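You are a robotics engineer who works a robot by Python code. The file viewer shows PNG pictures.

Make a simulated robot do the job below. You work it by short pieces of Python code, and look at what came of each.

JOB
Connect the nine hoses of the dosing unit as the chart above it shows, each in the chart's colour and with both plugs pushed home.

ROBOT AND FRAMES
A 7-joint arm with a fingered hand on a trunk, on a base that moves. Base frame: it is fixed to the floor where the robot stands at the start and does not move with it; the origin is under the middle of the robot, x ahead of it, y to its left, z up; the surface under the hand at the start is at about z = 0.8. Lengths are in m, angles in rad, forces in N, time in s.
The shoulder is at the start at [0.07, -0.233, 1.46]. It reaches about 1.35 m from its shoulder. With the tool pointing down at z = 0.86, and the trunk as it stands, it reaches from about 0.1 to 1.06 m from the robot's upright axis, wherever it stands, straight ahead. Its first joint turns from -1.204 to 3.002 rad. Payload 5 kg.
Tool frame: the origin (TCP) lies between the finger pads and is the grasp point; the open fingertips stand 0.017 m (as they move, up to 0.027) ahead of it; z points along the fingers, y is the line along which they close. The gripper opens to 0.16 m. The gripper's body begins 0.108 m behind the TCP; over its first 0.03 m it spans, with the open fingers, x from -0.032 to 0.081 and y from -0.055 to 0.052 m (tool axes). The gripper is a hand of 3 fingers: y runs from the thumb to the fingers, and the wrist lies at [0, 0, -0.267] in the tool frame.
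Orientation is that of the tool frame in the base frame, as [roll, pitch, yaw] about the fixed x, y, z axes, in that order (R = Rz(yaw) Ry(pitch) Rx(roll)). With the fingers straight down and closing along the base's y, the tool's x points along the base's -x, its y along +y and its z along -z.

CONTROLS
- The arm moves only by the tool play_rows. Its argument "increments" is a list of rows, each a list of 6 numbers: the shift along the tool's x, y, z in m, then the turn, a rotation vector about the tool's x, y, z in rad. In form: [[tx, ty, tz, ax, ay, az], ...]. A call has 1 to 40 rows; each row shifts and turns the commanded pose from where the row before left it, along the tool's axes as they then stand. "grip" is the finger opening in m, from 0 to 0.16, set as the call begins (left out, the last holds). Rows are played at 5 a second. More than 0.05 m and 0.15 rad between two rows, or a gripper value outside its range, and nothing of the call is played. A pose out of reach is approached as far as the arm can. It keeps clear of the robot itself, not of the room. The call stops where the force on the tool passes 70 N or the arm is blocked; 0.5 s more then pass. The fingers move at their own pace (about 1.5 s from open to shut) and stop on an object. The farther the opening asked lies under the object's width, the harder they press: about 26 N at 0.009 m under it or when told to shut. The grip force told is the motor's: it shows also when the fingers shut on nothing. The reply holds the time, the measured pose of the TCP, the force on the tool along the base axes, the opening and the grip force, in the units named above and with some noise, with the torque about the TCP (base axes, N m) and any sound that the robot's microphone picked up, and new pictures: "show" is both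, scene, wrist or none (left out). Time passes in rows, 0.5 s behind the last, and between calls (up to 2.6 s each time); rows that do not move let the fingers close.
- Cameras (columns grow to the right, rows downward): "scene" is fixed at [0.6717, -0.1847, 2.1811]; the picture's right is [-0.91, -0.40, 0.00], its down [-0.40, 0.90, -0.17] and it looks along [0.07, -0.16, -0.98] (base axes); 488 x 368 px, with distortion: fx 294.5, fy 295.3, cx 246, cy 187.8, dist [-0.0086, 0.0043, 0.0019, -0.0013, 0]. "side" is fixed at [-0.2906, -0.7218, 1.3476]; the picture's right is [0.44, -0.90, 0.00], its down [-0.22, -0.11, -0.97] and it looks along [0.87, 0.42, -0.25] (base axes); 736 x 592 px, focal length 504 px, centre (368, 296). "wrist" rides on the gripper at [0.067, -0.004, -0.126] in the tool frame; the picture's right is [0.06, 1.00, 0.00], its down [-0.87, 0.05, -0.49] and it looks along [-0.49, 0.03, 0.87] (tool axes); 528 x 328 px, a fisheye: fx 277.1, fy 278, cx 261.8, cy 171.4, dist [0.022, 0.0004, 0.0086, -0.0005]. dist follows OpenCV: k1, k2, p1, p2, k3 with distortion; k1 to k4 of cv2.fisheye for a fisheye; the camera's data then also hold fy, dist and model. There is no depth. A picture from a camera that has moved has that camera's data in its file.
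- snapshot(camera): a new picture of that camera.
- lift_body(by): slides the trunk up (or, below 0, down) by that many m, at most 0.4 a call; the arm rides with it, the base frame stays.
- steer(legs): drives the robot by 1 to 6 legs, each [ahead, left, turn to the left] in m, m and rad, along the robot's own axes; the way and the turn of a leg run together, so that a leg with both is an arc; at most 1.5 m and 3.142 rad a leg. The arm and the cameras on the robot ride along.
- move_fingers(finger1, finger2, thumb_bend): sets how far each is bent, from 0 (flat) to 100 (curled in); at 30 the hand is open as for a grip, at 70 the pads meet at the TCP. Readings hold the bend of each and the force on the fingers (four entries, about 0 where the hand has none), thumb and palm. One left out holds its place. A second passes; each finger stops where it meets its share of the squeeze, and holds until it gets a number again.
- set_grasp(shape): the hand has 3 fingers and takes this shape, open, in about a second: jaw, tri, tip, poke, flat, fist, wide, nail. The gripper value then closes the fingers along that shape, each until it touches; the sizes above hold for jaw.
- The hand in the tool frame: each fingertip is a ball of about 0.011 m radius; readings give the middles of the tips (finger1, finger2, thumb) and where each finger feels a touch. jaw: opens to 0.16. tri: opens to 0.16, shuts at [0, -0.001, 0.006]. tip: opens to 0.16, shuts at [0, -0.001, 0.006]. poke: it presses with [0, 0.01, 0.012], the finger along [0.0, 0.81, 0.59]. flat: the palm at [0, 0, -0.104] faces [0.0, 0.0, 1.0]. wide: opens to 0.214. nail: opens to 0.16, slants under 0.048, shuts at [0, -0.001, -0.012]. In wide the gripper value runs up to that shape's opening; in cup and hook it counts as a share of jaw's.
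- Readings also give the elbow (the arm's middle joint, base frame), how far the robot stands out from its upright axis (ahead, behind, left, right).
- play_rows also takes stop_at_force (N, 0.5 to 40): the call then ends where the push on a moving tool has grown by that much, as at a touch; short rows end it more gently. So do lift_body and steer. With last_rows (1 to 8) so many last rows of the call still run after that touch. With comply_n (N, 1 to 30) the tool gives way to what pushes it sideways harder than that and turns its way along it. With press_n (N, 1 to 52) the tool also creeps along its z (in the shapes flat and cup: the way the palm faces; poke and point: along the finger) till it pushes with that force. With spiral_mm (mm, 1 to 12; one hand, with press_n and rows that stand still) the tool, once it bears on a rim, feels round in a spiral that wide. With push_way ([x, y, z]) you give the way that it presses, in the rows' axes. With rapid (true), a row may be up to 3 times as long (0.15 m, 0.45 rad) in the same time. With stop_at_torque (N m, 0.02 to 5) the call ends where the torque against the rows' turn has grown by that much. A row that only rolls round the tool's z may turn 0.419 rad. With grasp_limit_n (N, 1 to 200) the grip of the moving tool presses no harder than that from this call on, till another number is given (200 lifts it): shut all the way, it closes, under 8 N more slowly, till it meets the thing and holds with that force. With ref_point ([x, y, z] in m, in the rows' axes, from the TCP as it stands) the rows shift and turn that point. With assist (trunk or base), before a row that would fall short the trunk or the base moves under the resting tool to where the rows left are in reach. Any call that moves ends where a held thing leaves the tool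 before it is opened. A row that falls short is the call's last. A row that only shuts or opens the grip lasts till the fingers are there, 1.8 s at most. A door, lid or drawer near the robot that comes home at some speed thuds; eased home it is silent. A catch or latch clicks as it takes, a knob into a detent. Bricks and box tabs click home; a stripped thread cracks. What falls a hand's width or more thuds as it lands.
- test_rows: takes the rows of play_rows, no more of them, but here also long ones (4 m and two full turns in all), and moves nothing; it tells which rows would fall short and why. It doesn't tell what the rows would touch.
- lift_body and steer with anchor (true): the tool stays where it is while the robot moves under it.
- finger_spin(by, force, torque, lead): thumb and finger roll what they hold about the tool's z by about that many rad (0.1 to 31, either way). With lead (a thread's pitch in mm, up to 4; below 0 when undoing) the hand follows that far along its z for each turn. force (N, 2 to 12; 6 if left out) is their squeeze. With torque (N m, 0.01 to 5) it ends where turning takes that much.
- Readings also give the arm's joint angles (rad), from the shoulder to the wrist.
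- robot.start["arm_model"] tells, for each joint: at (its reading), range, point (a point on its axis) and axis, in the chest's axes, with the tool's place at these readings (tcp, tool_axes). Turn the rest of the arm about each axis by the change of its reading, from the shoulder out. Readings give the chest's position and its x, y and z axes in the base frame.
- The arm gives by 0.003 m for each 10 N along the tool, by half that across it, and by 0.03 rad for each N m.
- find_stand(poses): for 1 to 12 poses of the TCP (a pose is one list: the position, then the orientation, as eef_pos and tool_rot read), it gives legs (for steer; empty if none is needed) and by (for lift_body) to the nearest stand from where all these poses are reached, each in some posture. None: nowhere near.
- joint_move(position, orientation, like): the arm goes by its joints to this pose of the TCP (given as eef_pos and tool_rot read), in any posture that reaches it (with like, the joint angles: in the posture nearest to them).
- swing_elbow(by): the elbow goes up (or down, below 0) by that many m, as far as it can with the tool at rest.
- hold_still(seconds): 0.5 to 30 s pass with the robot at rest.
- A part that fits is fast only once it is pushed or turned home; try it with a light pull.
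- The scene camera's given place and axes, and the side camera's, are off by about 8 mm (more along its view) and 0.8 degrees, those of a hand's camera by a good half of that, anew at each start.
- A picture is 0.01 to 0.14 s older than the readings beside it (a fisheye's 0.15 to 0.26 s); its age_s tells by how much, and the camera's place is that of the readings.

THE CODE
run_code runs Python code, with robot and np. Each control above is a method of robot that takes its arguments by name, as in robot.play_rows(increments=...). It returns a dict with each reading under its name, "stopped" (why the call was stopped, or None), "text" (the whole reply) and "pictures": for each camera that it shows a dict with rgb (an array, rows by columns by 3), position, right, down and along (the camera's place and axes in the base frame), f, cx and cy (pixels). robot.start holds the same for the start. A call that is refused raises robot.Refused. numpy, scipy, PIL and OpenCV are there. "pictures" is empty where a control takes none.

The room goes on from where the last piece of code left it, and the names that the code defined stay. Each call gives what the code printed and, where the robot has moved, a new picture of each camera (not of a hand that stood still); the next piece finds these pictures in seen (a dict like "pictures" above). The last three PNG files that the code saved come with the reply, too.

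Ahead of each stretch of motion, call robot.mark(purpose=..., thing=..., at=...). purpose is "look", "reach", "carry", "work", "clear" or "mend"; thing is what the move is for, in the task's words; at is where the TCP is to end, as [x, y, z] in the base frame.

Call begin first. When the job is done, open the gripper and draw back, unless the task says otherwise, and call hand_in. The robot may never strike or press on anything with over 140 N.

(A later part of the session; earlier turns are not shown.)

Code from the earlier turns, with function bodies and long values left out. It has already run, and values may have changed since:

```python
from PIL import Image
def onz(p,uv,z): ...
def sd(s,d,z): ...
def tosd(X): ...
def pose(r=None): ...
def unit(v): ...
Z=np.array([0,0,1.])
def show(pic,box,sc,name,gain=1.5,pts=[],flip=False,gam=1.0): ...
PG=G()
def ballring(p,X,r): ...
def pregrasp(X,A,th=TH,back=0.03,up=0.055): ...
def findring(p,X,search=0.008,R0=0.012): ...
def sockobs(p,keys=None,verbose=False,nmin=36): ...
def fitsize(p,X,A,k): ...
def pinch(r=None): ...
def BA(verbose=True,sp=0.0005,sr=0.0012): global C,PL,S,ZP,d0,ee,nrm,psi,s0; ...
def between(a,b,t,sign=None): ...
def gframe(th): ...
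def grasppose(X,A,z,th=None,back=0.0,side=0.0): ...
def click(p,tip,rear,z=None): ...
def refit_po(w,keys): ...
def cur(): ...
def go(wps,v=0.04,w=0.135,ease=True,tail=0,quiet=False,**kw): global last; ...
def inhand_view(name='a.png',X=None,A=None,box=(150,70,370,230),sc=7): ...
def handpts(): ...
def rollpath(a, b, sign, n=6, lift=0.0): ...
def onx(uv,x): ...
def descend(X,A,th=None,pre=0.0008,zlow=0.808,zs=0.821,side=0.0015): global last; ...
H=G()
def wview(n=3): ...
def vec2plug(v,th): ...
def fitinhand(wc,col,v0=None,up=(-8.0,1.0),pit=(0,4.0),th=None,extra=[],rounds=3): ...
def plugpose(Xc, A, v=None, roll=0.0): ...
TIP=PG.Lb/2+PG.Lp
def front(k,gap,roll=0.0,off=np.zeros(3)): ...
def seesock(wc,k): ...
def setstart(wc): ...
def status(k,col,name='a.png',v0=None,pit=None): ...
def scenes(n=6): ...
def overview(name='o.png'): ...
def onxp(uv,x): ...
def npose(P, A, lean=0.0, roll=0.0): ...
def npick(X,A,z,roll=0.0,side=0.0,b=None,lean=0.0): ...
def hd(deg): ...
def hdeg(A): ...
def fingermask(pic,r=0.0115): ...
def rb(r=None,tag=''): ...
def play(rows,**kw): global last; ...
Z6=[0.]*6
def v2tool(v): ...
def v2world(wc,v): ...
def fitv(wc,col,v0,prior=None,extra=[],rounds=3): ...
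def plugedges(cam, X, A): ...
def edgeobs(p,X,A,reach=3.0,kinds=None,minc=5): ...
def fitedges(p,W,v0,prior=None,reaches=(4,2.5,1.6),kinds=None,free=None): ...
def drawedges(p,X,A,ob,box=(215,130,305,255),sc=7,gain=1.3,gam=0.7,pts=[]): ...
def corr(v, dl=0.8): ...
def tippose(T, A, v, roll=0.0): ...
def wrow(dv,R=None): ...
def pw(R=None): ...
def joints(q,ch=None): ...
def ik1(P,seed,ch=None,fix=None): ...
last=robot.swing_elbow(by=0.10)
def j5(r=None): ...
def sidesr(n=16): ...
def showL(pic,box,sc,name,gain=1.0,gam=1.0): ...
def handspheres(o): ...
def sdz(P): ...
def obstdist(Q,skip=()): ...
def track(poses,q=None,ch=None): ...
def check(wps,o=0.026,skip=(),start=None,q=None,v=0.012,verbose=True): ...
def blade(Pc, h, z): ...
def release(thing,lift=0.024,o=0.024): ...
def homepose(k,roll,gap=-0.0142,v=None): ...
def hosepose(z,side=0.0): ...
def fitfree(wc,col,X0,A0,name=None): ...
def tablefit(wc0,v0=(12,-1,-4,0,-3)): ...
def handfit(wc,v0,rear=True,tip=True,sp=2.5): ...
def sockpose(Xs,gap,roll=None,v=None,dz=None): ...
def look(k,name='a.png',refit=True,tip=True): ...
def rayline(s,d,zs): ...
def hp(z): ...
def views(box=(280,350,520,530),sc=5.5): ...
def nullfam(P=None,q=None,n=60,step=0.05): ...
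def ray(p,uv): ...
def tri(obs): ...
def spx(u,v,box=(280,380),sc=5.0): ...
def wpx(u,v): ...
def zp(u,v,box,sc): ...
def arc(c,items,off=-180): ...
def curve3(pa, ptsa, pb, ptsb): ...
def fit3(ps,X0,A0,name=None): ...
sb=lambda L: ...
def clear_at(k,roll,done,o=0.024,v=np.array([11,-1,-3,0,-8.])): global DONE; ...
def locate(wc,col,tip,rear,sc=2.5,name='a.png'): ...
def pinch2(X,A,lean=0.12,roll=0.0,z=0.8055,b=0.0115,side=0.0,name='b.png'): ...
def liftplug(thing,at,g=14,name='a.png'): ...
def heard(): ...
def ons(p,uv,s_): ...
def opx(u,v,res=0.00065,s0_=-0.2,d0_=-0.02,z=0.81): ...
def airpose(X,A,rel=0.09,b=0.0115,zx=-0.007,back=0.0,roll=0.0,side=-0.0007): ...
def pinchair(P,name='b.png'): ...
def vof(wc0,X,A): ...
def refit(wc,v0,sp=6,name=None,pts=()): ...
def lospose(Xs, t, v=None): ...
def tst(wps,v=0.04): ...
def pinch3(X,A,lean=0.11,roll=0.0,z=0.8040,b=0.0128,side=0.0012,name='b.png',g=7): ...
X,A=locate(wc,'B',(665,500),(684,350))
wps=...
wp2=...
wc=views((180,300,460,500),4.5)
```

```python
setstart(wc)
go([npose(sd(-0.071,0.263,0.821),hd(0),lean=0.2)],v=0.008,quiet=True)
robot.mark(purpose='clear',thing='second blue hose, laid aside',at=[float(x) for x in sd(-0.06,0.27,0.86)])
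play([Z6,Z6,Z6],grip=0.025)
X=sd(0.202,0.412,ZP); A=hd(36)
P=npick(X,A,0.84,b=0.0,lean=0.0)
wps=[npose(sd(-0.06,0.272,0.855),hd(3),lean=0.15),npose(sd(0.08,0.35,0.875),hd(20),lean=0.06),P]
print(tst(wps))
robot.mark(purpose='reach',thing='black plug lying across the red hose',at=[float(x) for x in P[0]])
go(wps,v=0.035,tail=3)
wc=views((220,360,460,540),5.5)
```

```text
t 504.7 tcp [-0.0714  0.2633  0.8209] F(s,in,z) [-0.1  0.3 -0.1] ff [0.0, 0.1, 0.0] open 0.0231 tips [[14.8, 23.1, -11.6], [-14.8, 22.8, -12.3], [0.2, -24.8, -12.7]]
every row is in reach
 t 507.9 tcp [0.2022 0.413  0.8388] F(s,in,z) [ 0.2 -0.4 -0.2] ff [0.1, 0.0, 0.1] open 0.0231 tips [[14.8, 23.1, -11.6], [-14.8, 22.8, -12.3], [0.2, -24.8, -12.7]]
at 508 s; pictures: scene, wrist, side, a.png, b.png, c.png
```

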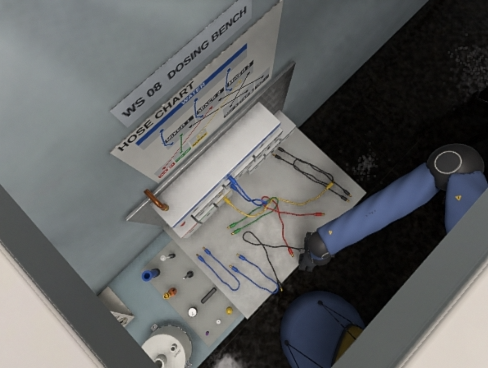

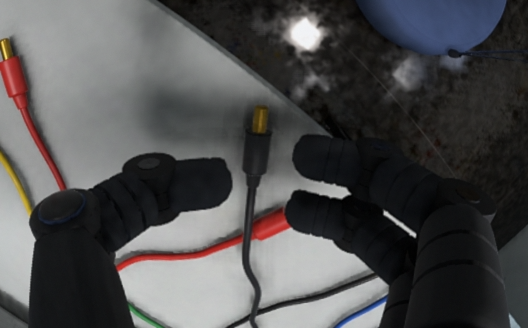

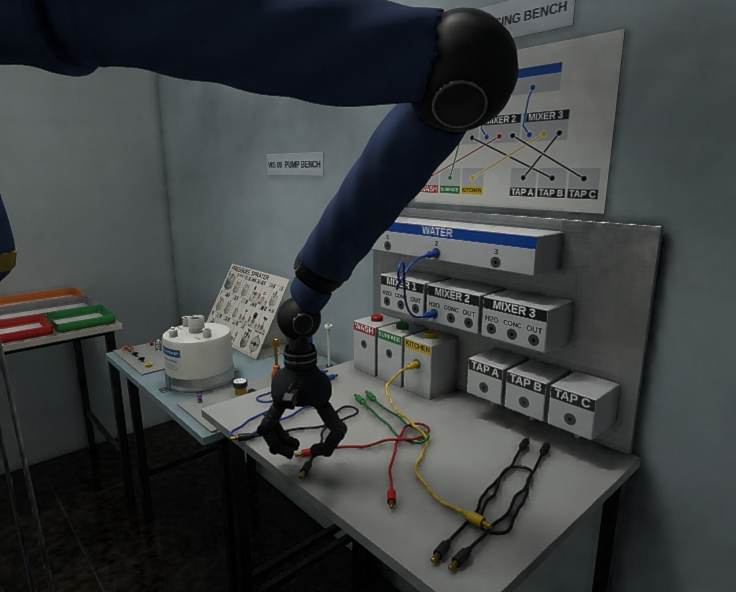

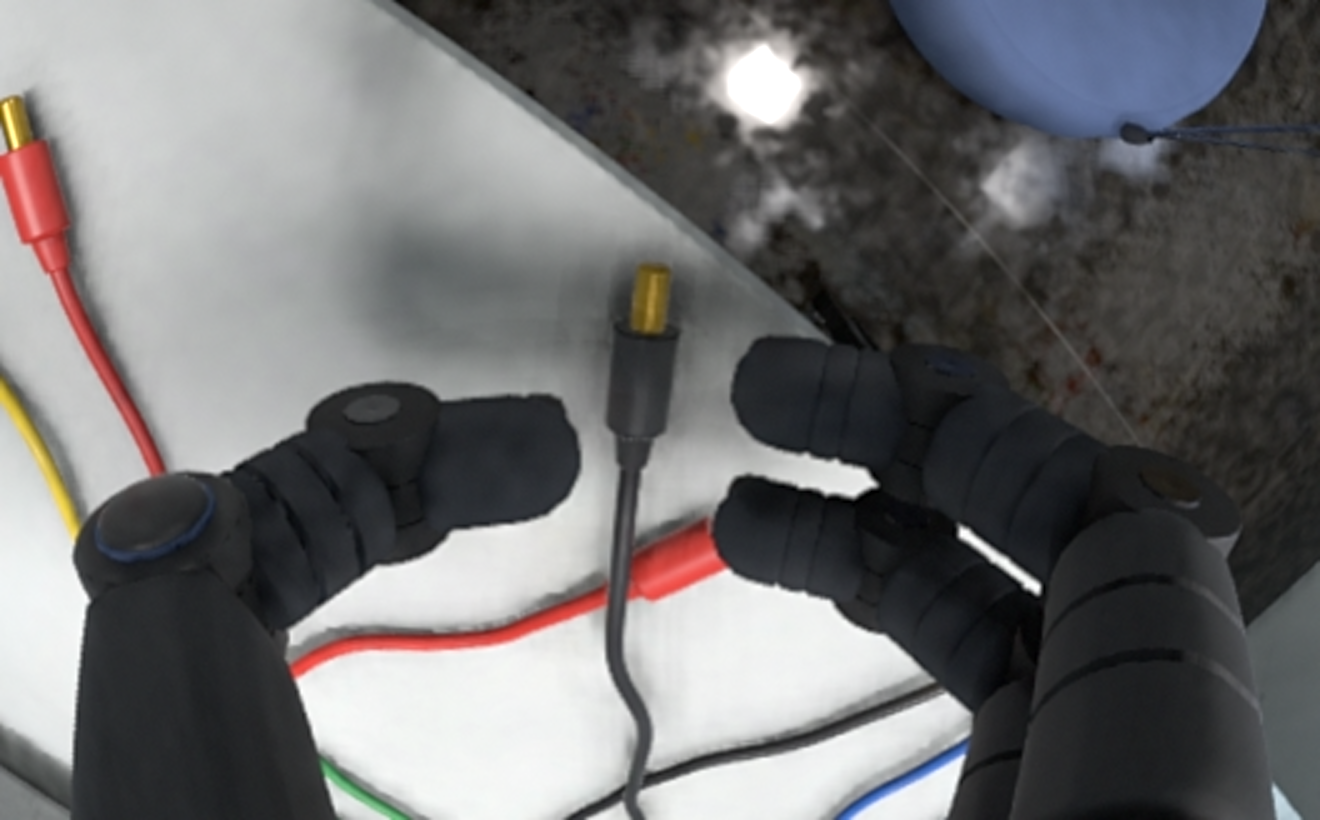

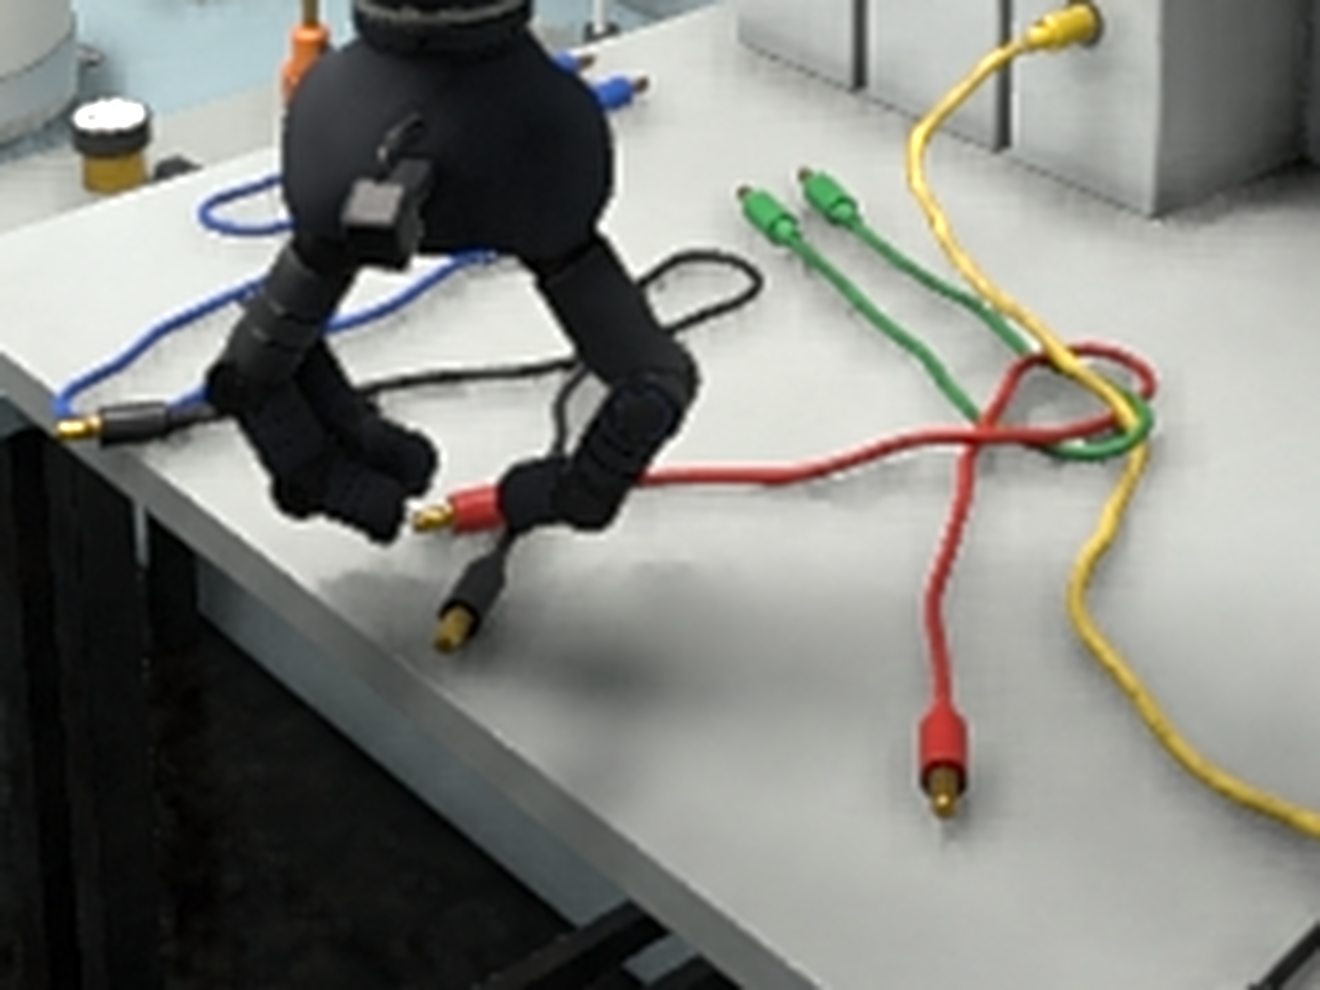

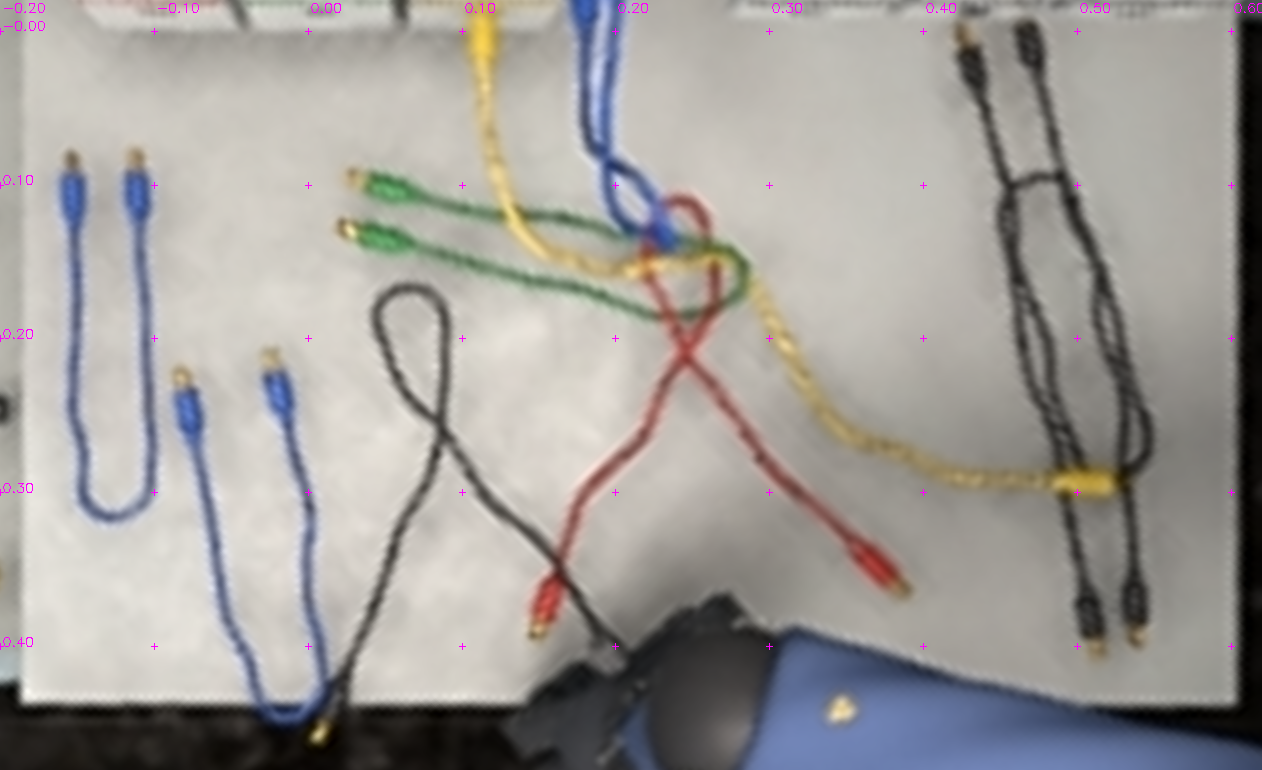

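```python
def twopt(wc,tip,rear):
    T=onz(wc,wpx(*tip),ZP); Rr=onz(wc,wpx(*rear),ZP); A=unit(T-Rr); L=np.linalg.norm(T-Rr); X=(T-A*TIP+Rr+A*(PG.Lb/2+PG.Lr))/2
    print('len',round(L*1000,1),tosd(X).round(4),round(hdeg(A),1)); return X,A
X,A=twopt(wc,(653,268),(631,464)); setstart(wc)
P=npick(X,-A,0.8035,b=0.0,lean=0.0,side=0.001)
r=go([P],v=0.012,tail=1,stop_at_force=4)
play([Z6]*5,grip=0.0,grasp_limit_n=6)
wc0=wview(); show(wc0,(185,110,335,260),7,'b.png',1.6,gam=0.7)
```

```text
len 51.6 [0.2008 0.4092 0.8085] -147.2
 t 509.9 tcp [0.2004 0.4082 0.8028] F(s,in,z) [-0.1  0.6 -0.3] ff [0.1, 0.1, 0.1] open 0.0231 tips [[14.8, 23.1, -11.6], [-14.8, 22.8, -12.3], [0.2, -24.8, -12.7]]
 t 511.9 tcp [0.1998 0.4083 0.8026] F(s,in,z) [ 0.  -0.1  0.6] ff [2.2, 2.2, 4.3] open 0.0092 tips [[15.3, 14.1, -12.1], [-15.5, 13.8, -11.8], [0.2, -16.5, -14.1]]
  > touch: [[0.0136, 0.0061, -0.0065], [-0.0122, 0.0066, -0.0099], [0.0012, -0.0076, -0.0062]]
at 512 s; pictures: scene, wrist, side, b.png
```

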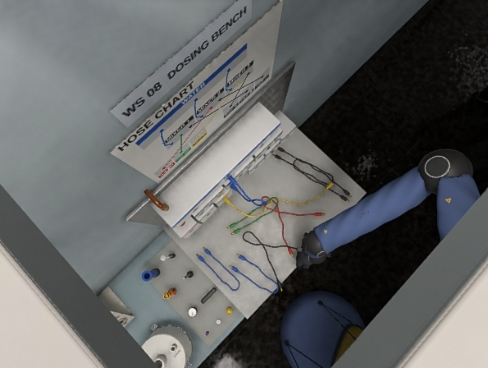

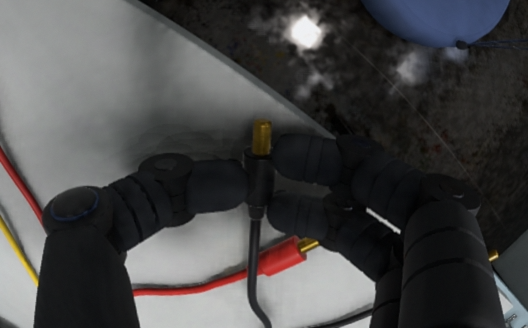

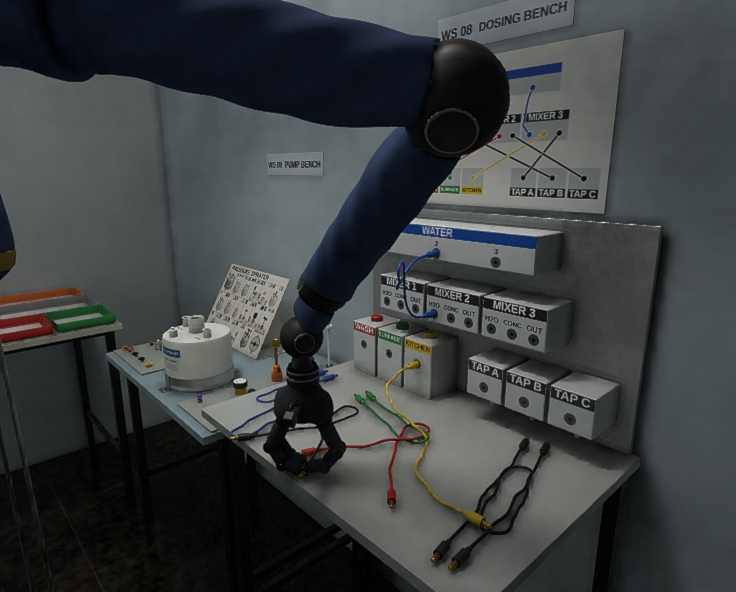

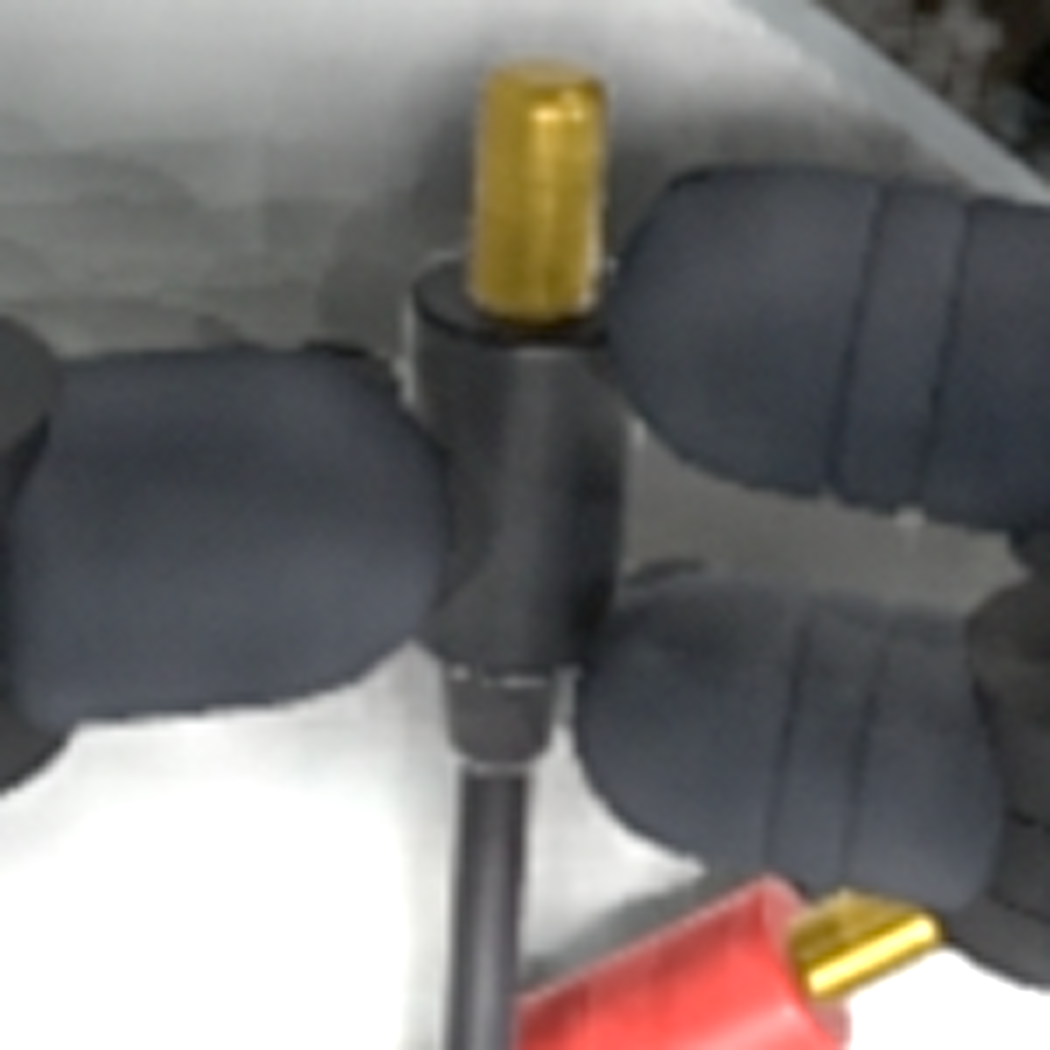

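```python
wps=[npose(sd(0.197,0.409,0.832),hd(32)),npose(sd(0.15,0.42,0.848),hd(20)),npose(sd(0.10,0.418,0.835),hd(6)),npose(sd(0.092,0.416,0.808),hd(4))]
robot.mark(purpose='carry',thing='black plug, off the red hose',at=[float(x) for x in wps[-1][0]])
go(wps,v=0.025,tail=1)
robot.mark(purpose='clear',thing='black plug',at=[float(x) for x in sd(0.095,0.41,0.84)])
play([Z6,Z6,Z6],grip=0.025)
P=npose(sd(0.156,0.368,0.84),hd(-17))
robot.mark(purpose='reach',thing='left plug of the red hose',at=[float(x) for x in P[0]])
go([npose(sd(0.097,0.412,0.838),hd(2)),P],v=0.025,tail=3)
wc=views((220,360,460,540),5.5)
```

```text
t 514.1 tcp [0.094  0.4155 0.807 ] F(s,in,z) [-0.2  0.  -0.4] ff [2.2, 2.1, 4.1] open 0.0086 tips [[15.3, 14.1, -12.1], [-15.5, 13.8, -11.8], [0.2, -16.5, -14.1]]
  > touch: [[0.0116, 0.006, -0.0069], [-0.0128, 0.0054, -0.0079], [0.001, -0.0077, -0.0067]]
 t 515.7 tcp [0.094  0.4152 0.8074] F(s,in,z) [-0.  -0.2  0.1] ff [0.0, 0.1, 0.0] open 0.0239 tips [[15.0, 22.9, -11.4], [-15.2, 23.3, -12.8], [-0.1, -23.3, -13.6]]
 t 517.8 tcp [0.1546 0.3695 0.8413] F(s,in,z) [ 0.1  0.1 -0. ] ff [0.0, 0.0, 0.0] open 0.0245 tips [[15.0, 22.9, -11.4], [-15.2, 23.3, -12.8], [-0.1, -23.3, -13.6]]
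at 518 s; pictures: scene, wrist, side, a.png, b.png, c.png
```

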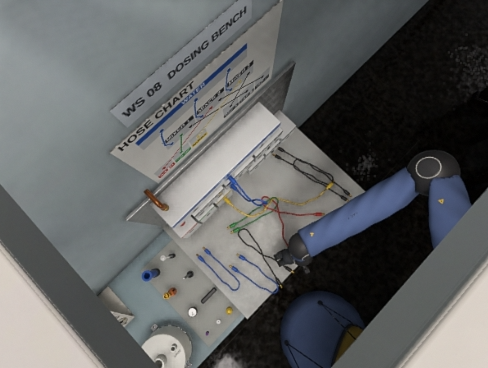

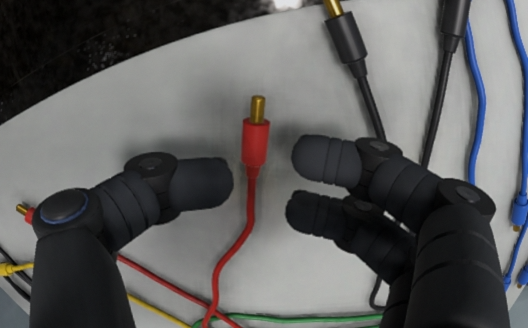

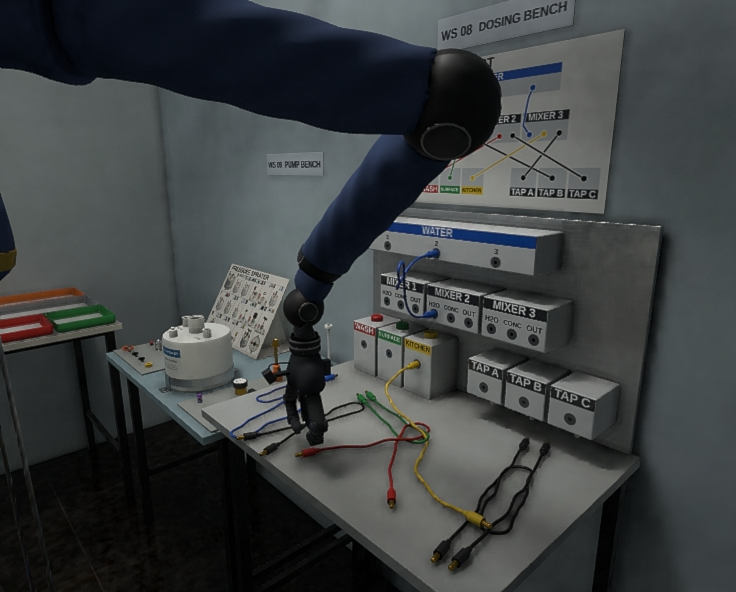

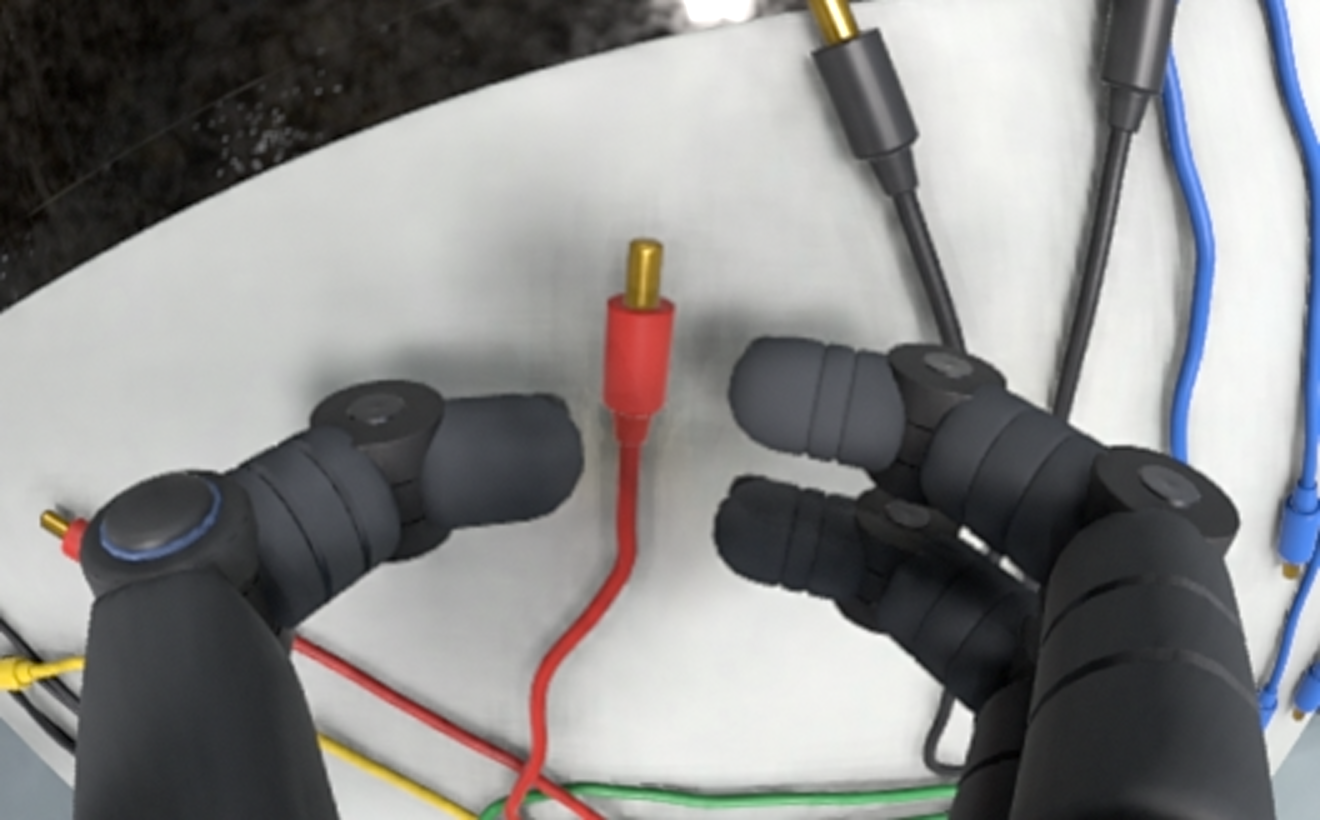

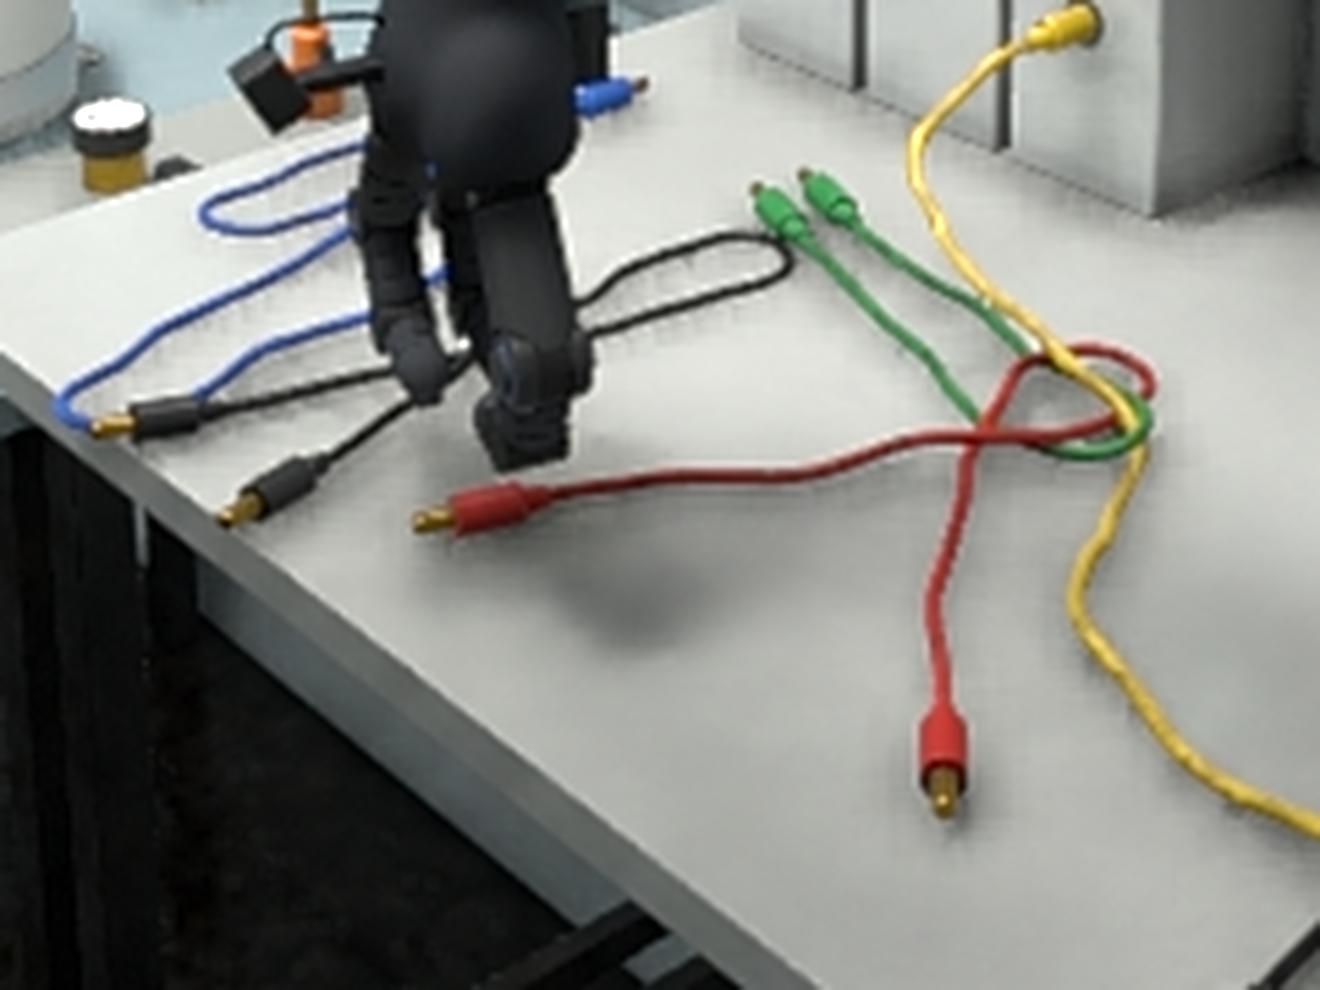

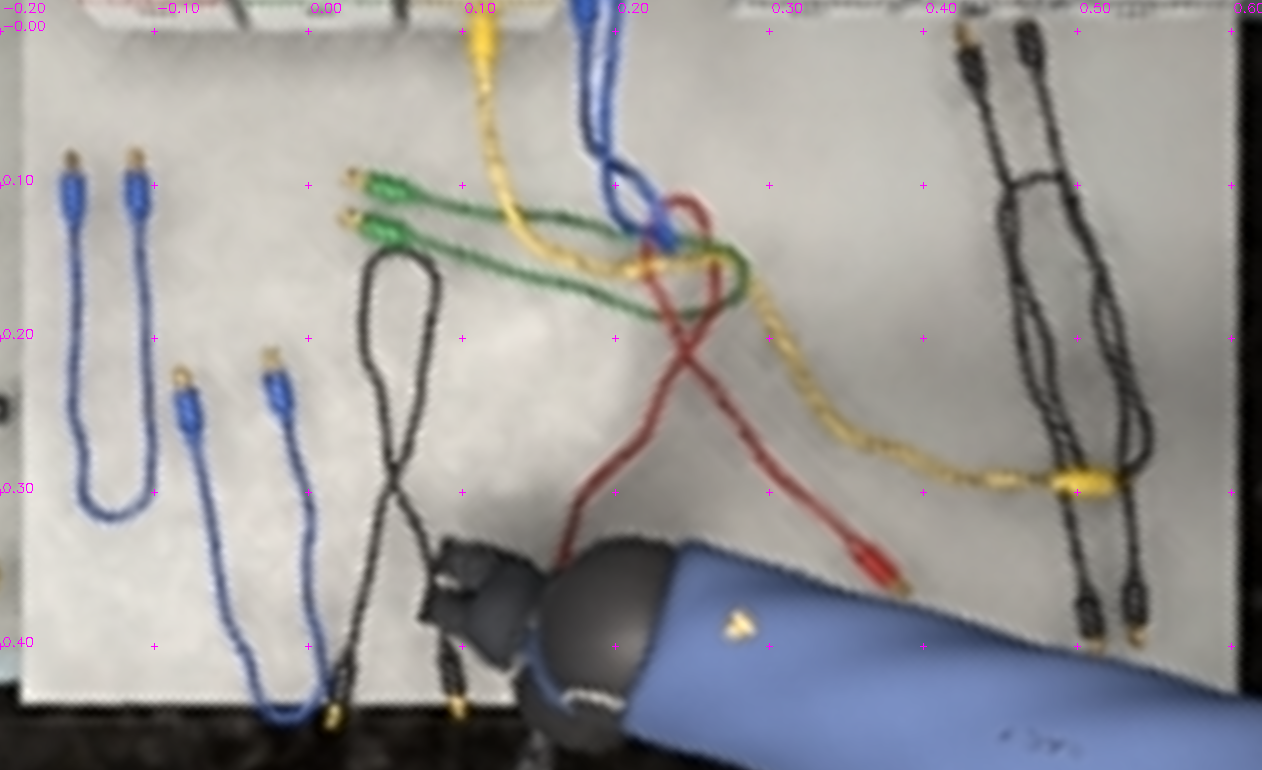

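```python
X,A=twopt(wc,(646,243),(630,444)); setstart(wc)
P=npick(X,-A,0.8035,b=0.0,lean=0.0,side=0.001)
r=go([P],v=0.012,tail=1,stop_at_force=4)
play([Z6]*5,grip=0.0,grasp_limit_n=6)
if (np.array(last['finger forces'])>1.0).sum()>=3:
    p=tosd(pose()[0]); c0=(0.265,0.15); print(np.hypot(p[0]-c0[0],p[1]-c0[1]))
    wps=[npose(sd(p[0]+0.003,p[1],0.83),hd(-14))]+arc(c0,[(175,0.243,0.855,0,5),(200,0.243,0.862,0,28),(220,0.245,0.85,0,46),(226,0.247,0.812,0,52)])
    robot.mark(purpose='carry',thing='red plug, uncrossing the red hose',at=[float(x) for x in wps[-1][0]])
    go(wps,v=0.028,tail=3)
wc=views((280,360,520,540),5.5)
```

```text
len 51.7 [0.1555 0.3691 0.8085] 161.4
 t 519.8 tcp [0.1578 0.3717 0.8041] F(s,in,z) [1.2 0.  0. ] ff [0.0, 0.0, 0.0] open 0.0245 tips [[15.0, 22.9, -11.4], [-15.2, 23.3, -12.8], [-0.1, -23.3, -13.6]]
 t 521.8 tcp [0.158  0.3719 0.8043] F(s,in,z) [0.2 0.  0.2] ff [2.5, 2.3, 4.6] open 0.0077 tips [[14.9, 14.7, -12.0], [-16.0, 13.7, -12.7], [0.5, -17.3, -13.1]]
  > touch: [[0.0116, 0.0056, -0.0055], [-0.0107, 0.0058, -0.0055], [0.0014, -0.0093, -0.0051]]
0.24630466751247437
 t 525.5 tcp [0.4402 0.322  0.812 ] F(s,in,z) [-0.2 -0.  -0.7] ff [2.8, 2.6, 5.0] open 0.007 tips [[14.9, 13.3, -11.5], [-15.3, 13.3, -12.3], [0.3, -18.9, -13.1]]
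  > touch: [[0.0103, 0.0052, -0.0044], [-0.0109, 0.0059, -0.0033], [0.0018, -0.0089, -0.0035]]
at 526 s; pictures: scene, wrist, side, a.png, b.png, c.png
```

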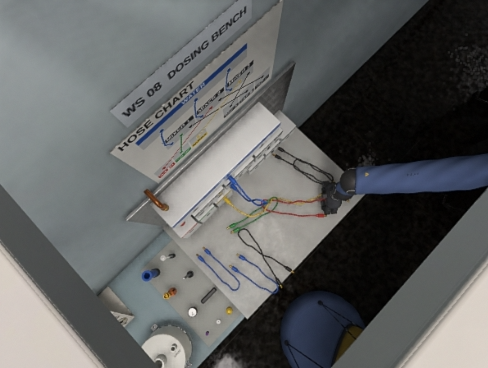

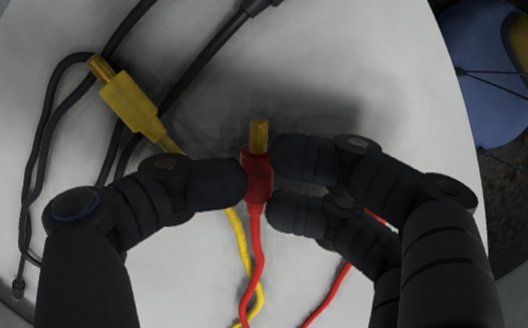

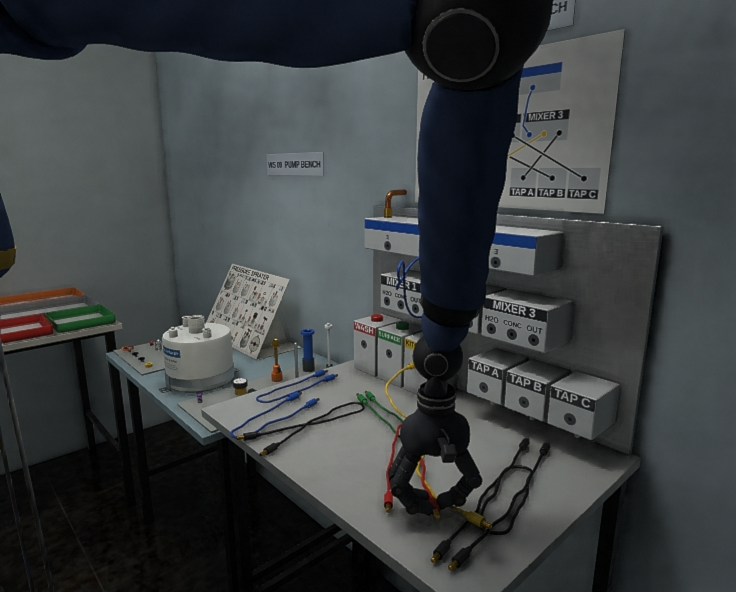

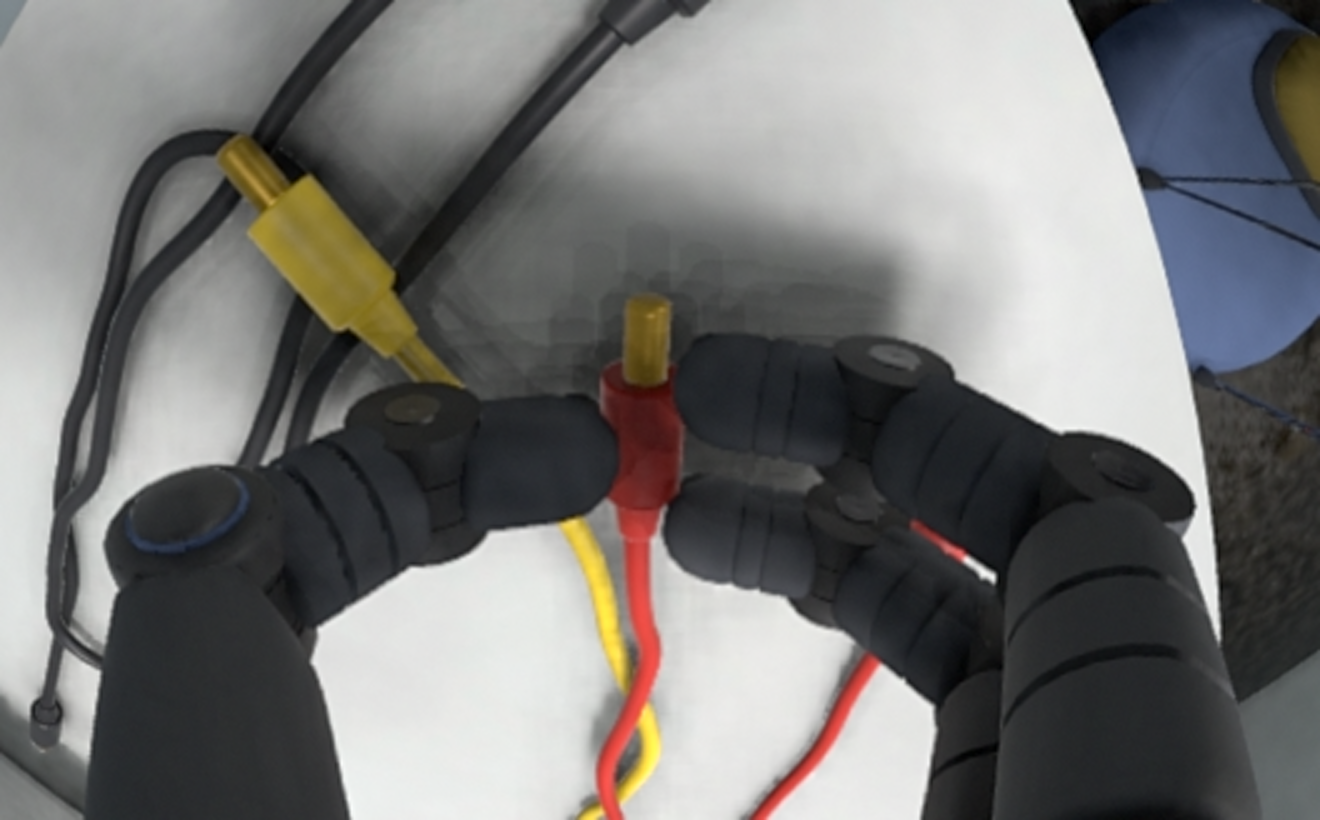

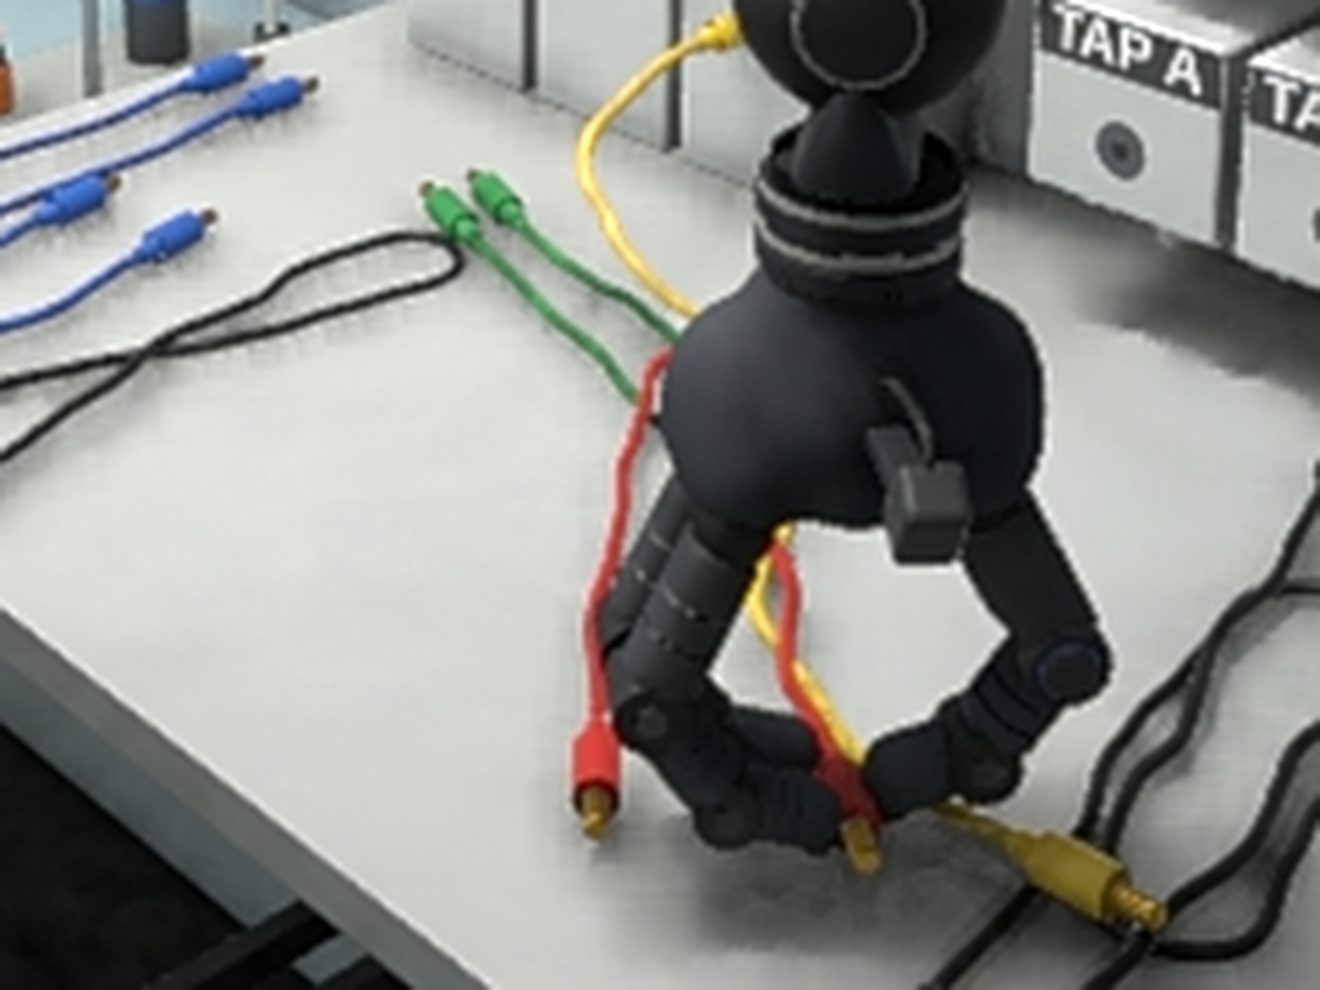

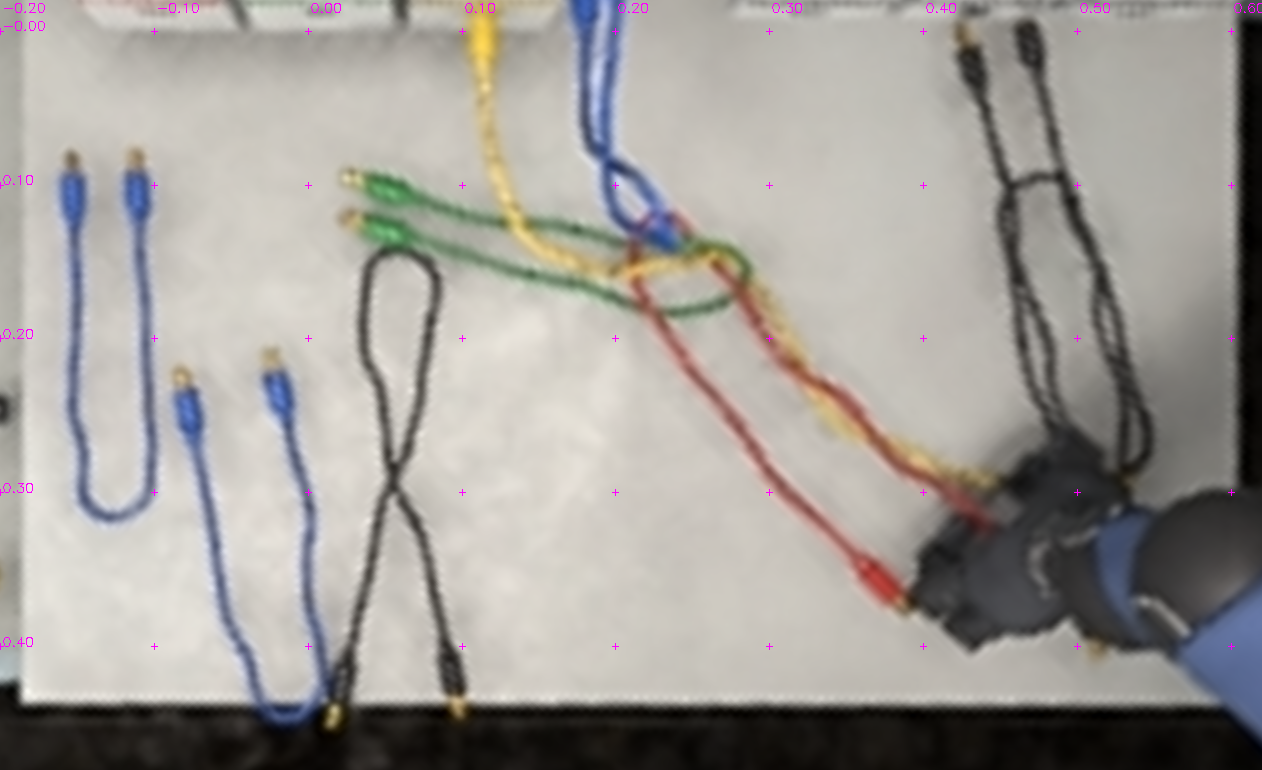

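```python
robot.mark(purpose='clear',thing='red plug',at=[float(x) for x in sd(0.435,0.325,0.845)])
play([wrow(-Z*0.001),Z6,Z6],grip=0.025)
X=sd(0.372,0.358,ZP); A=hd(221)
P=npick(X,A,0.84,b=0.0128,lean=0.11)
wps=[npose(sd(0.436,0.325,0.842),hd(60)),npose(sd(0.415,0.335,0.868),hd(115),lean=0.03),npose(sd(0.385,0.343,0.865),hd(175),lean=0.07),P]
print(tst(wps)); check(wps)
```

```text
t 526.6 tcp [0.4415 0.3214 0.8115] F(s,in,z) [-0.2  0.1 -0. ] ff [0.0, 0.0, 0.0] open 0.0219 tips [[15.2, 22.4, -11.6], [-14.7, 22.0, -11.0], [-0.1, -24.2, -12.7]]
every row is in reach
31 steps; {'table': (23, 'thumb', 0)} q end [ 1.37  1.31 -2.14  1.84 -0.95 -0.23 -3.  ] min margin j7 0.00 j5 [0.352 0.303 1.196]
at 527 s; pictures: scene, wrist, side
```

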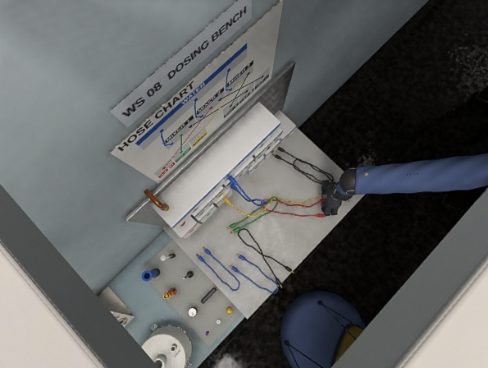

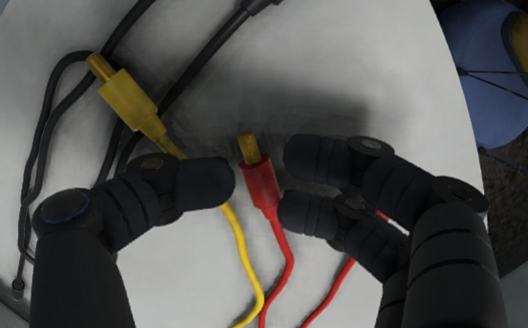

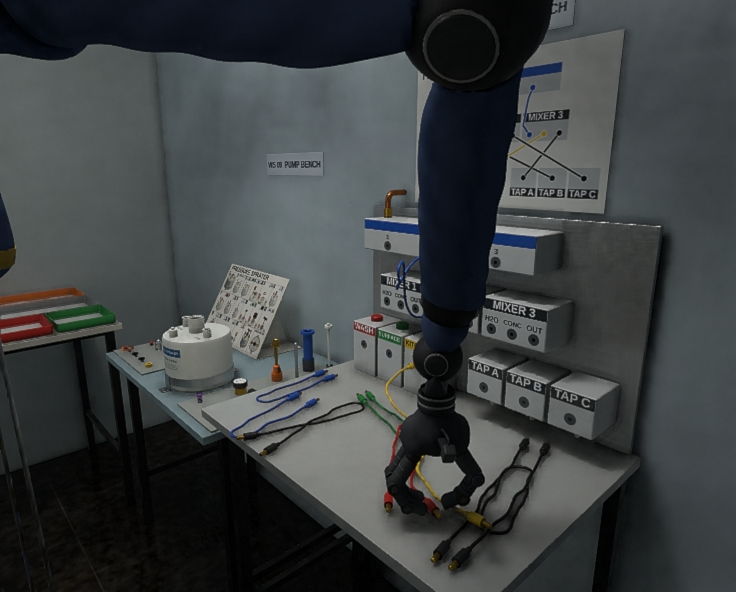

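```python
P=npick(X,hd(215),0.84,b=0.0128,lean=0.11); wps[-1]=P
robot.mark(purpose='reach',thing='red plug for WASH',at=[float(x) for x in P[0]])
go(wps,v=0.03,tail=3)
wc=views((280,360,520,540),5.5); print(np.round(last['joint angles'],2))
```

```text
t 532.0 tcp [0.3642 0.3486 0.8407] F(s,in,z) [ 0.3  0.1 -0.3] ff [0.0, 0.0, 0.1] open 0.0244 tips [[15.2, 22.4, -11.6], [-15.8, 22.5, -11.4], [-0.1, -24.2, -12.7]]
[ 1.44  1.31 -2.22  1.84 -0.93 -0.2  -2.9 ]
at 532 s; pictures: scene, wrist, side, a.png, b.png, c.png
```

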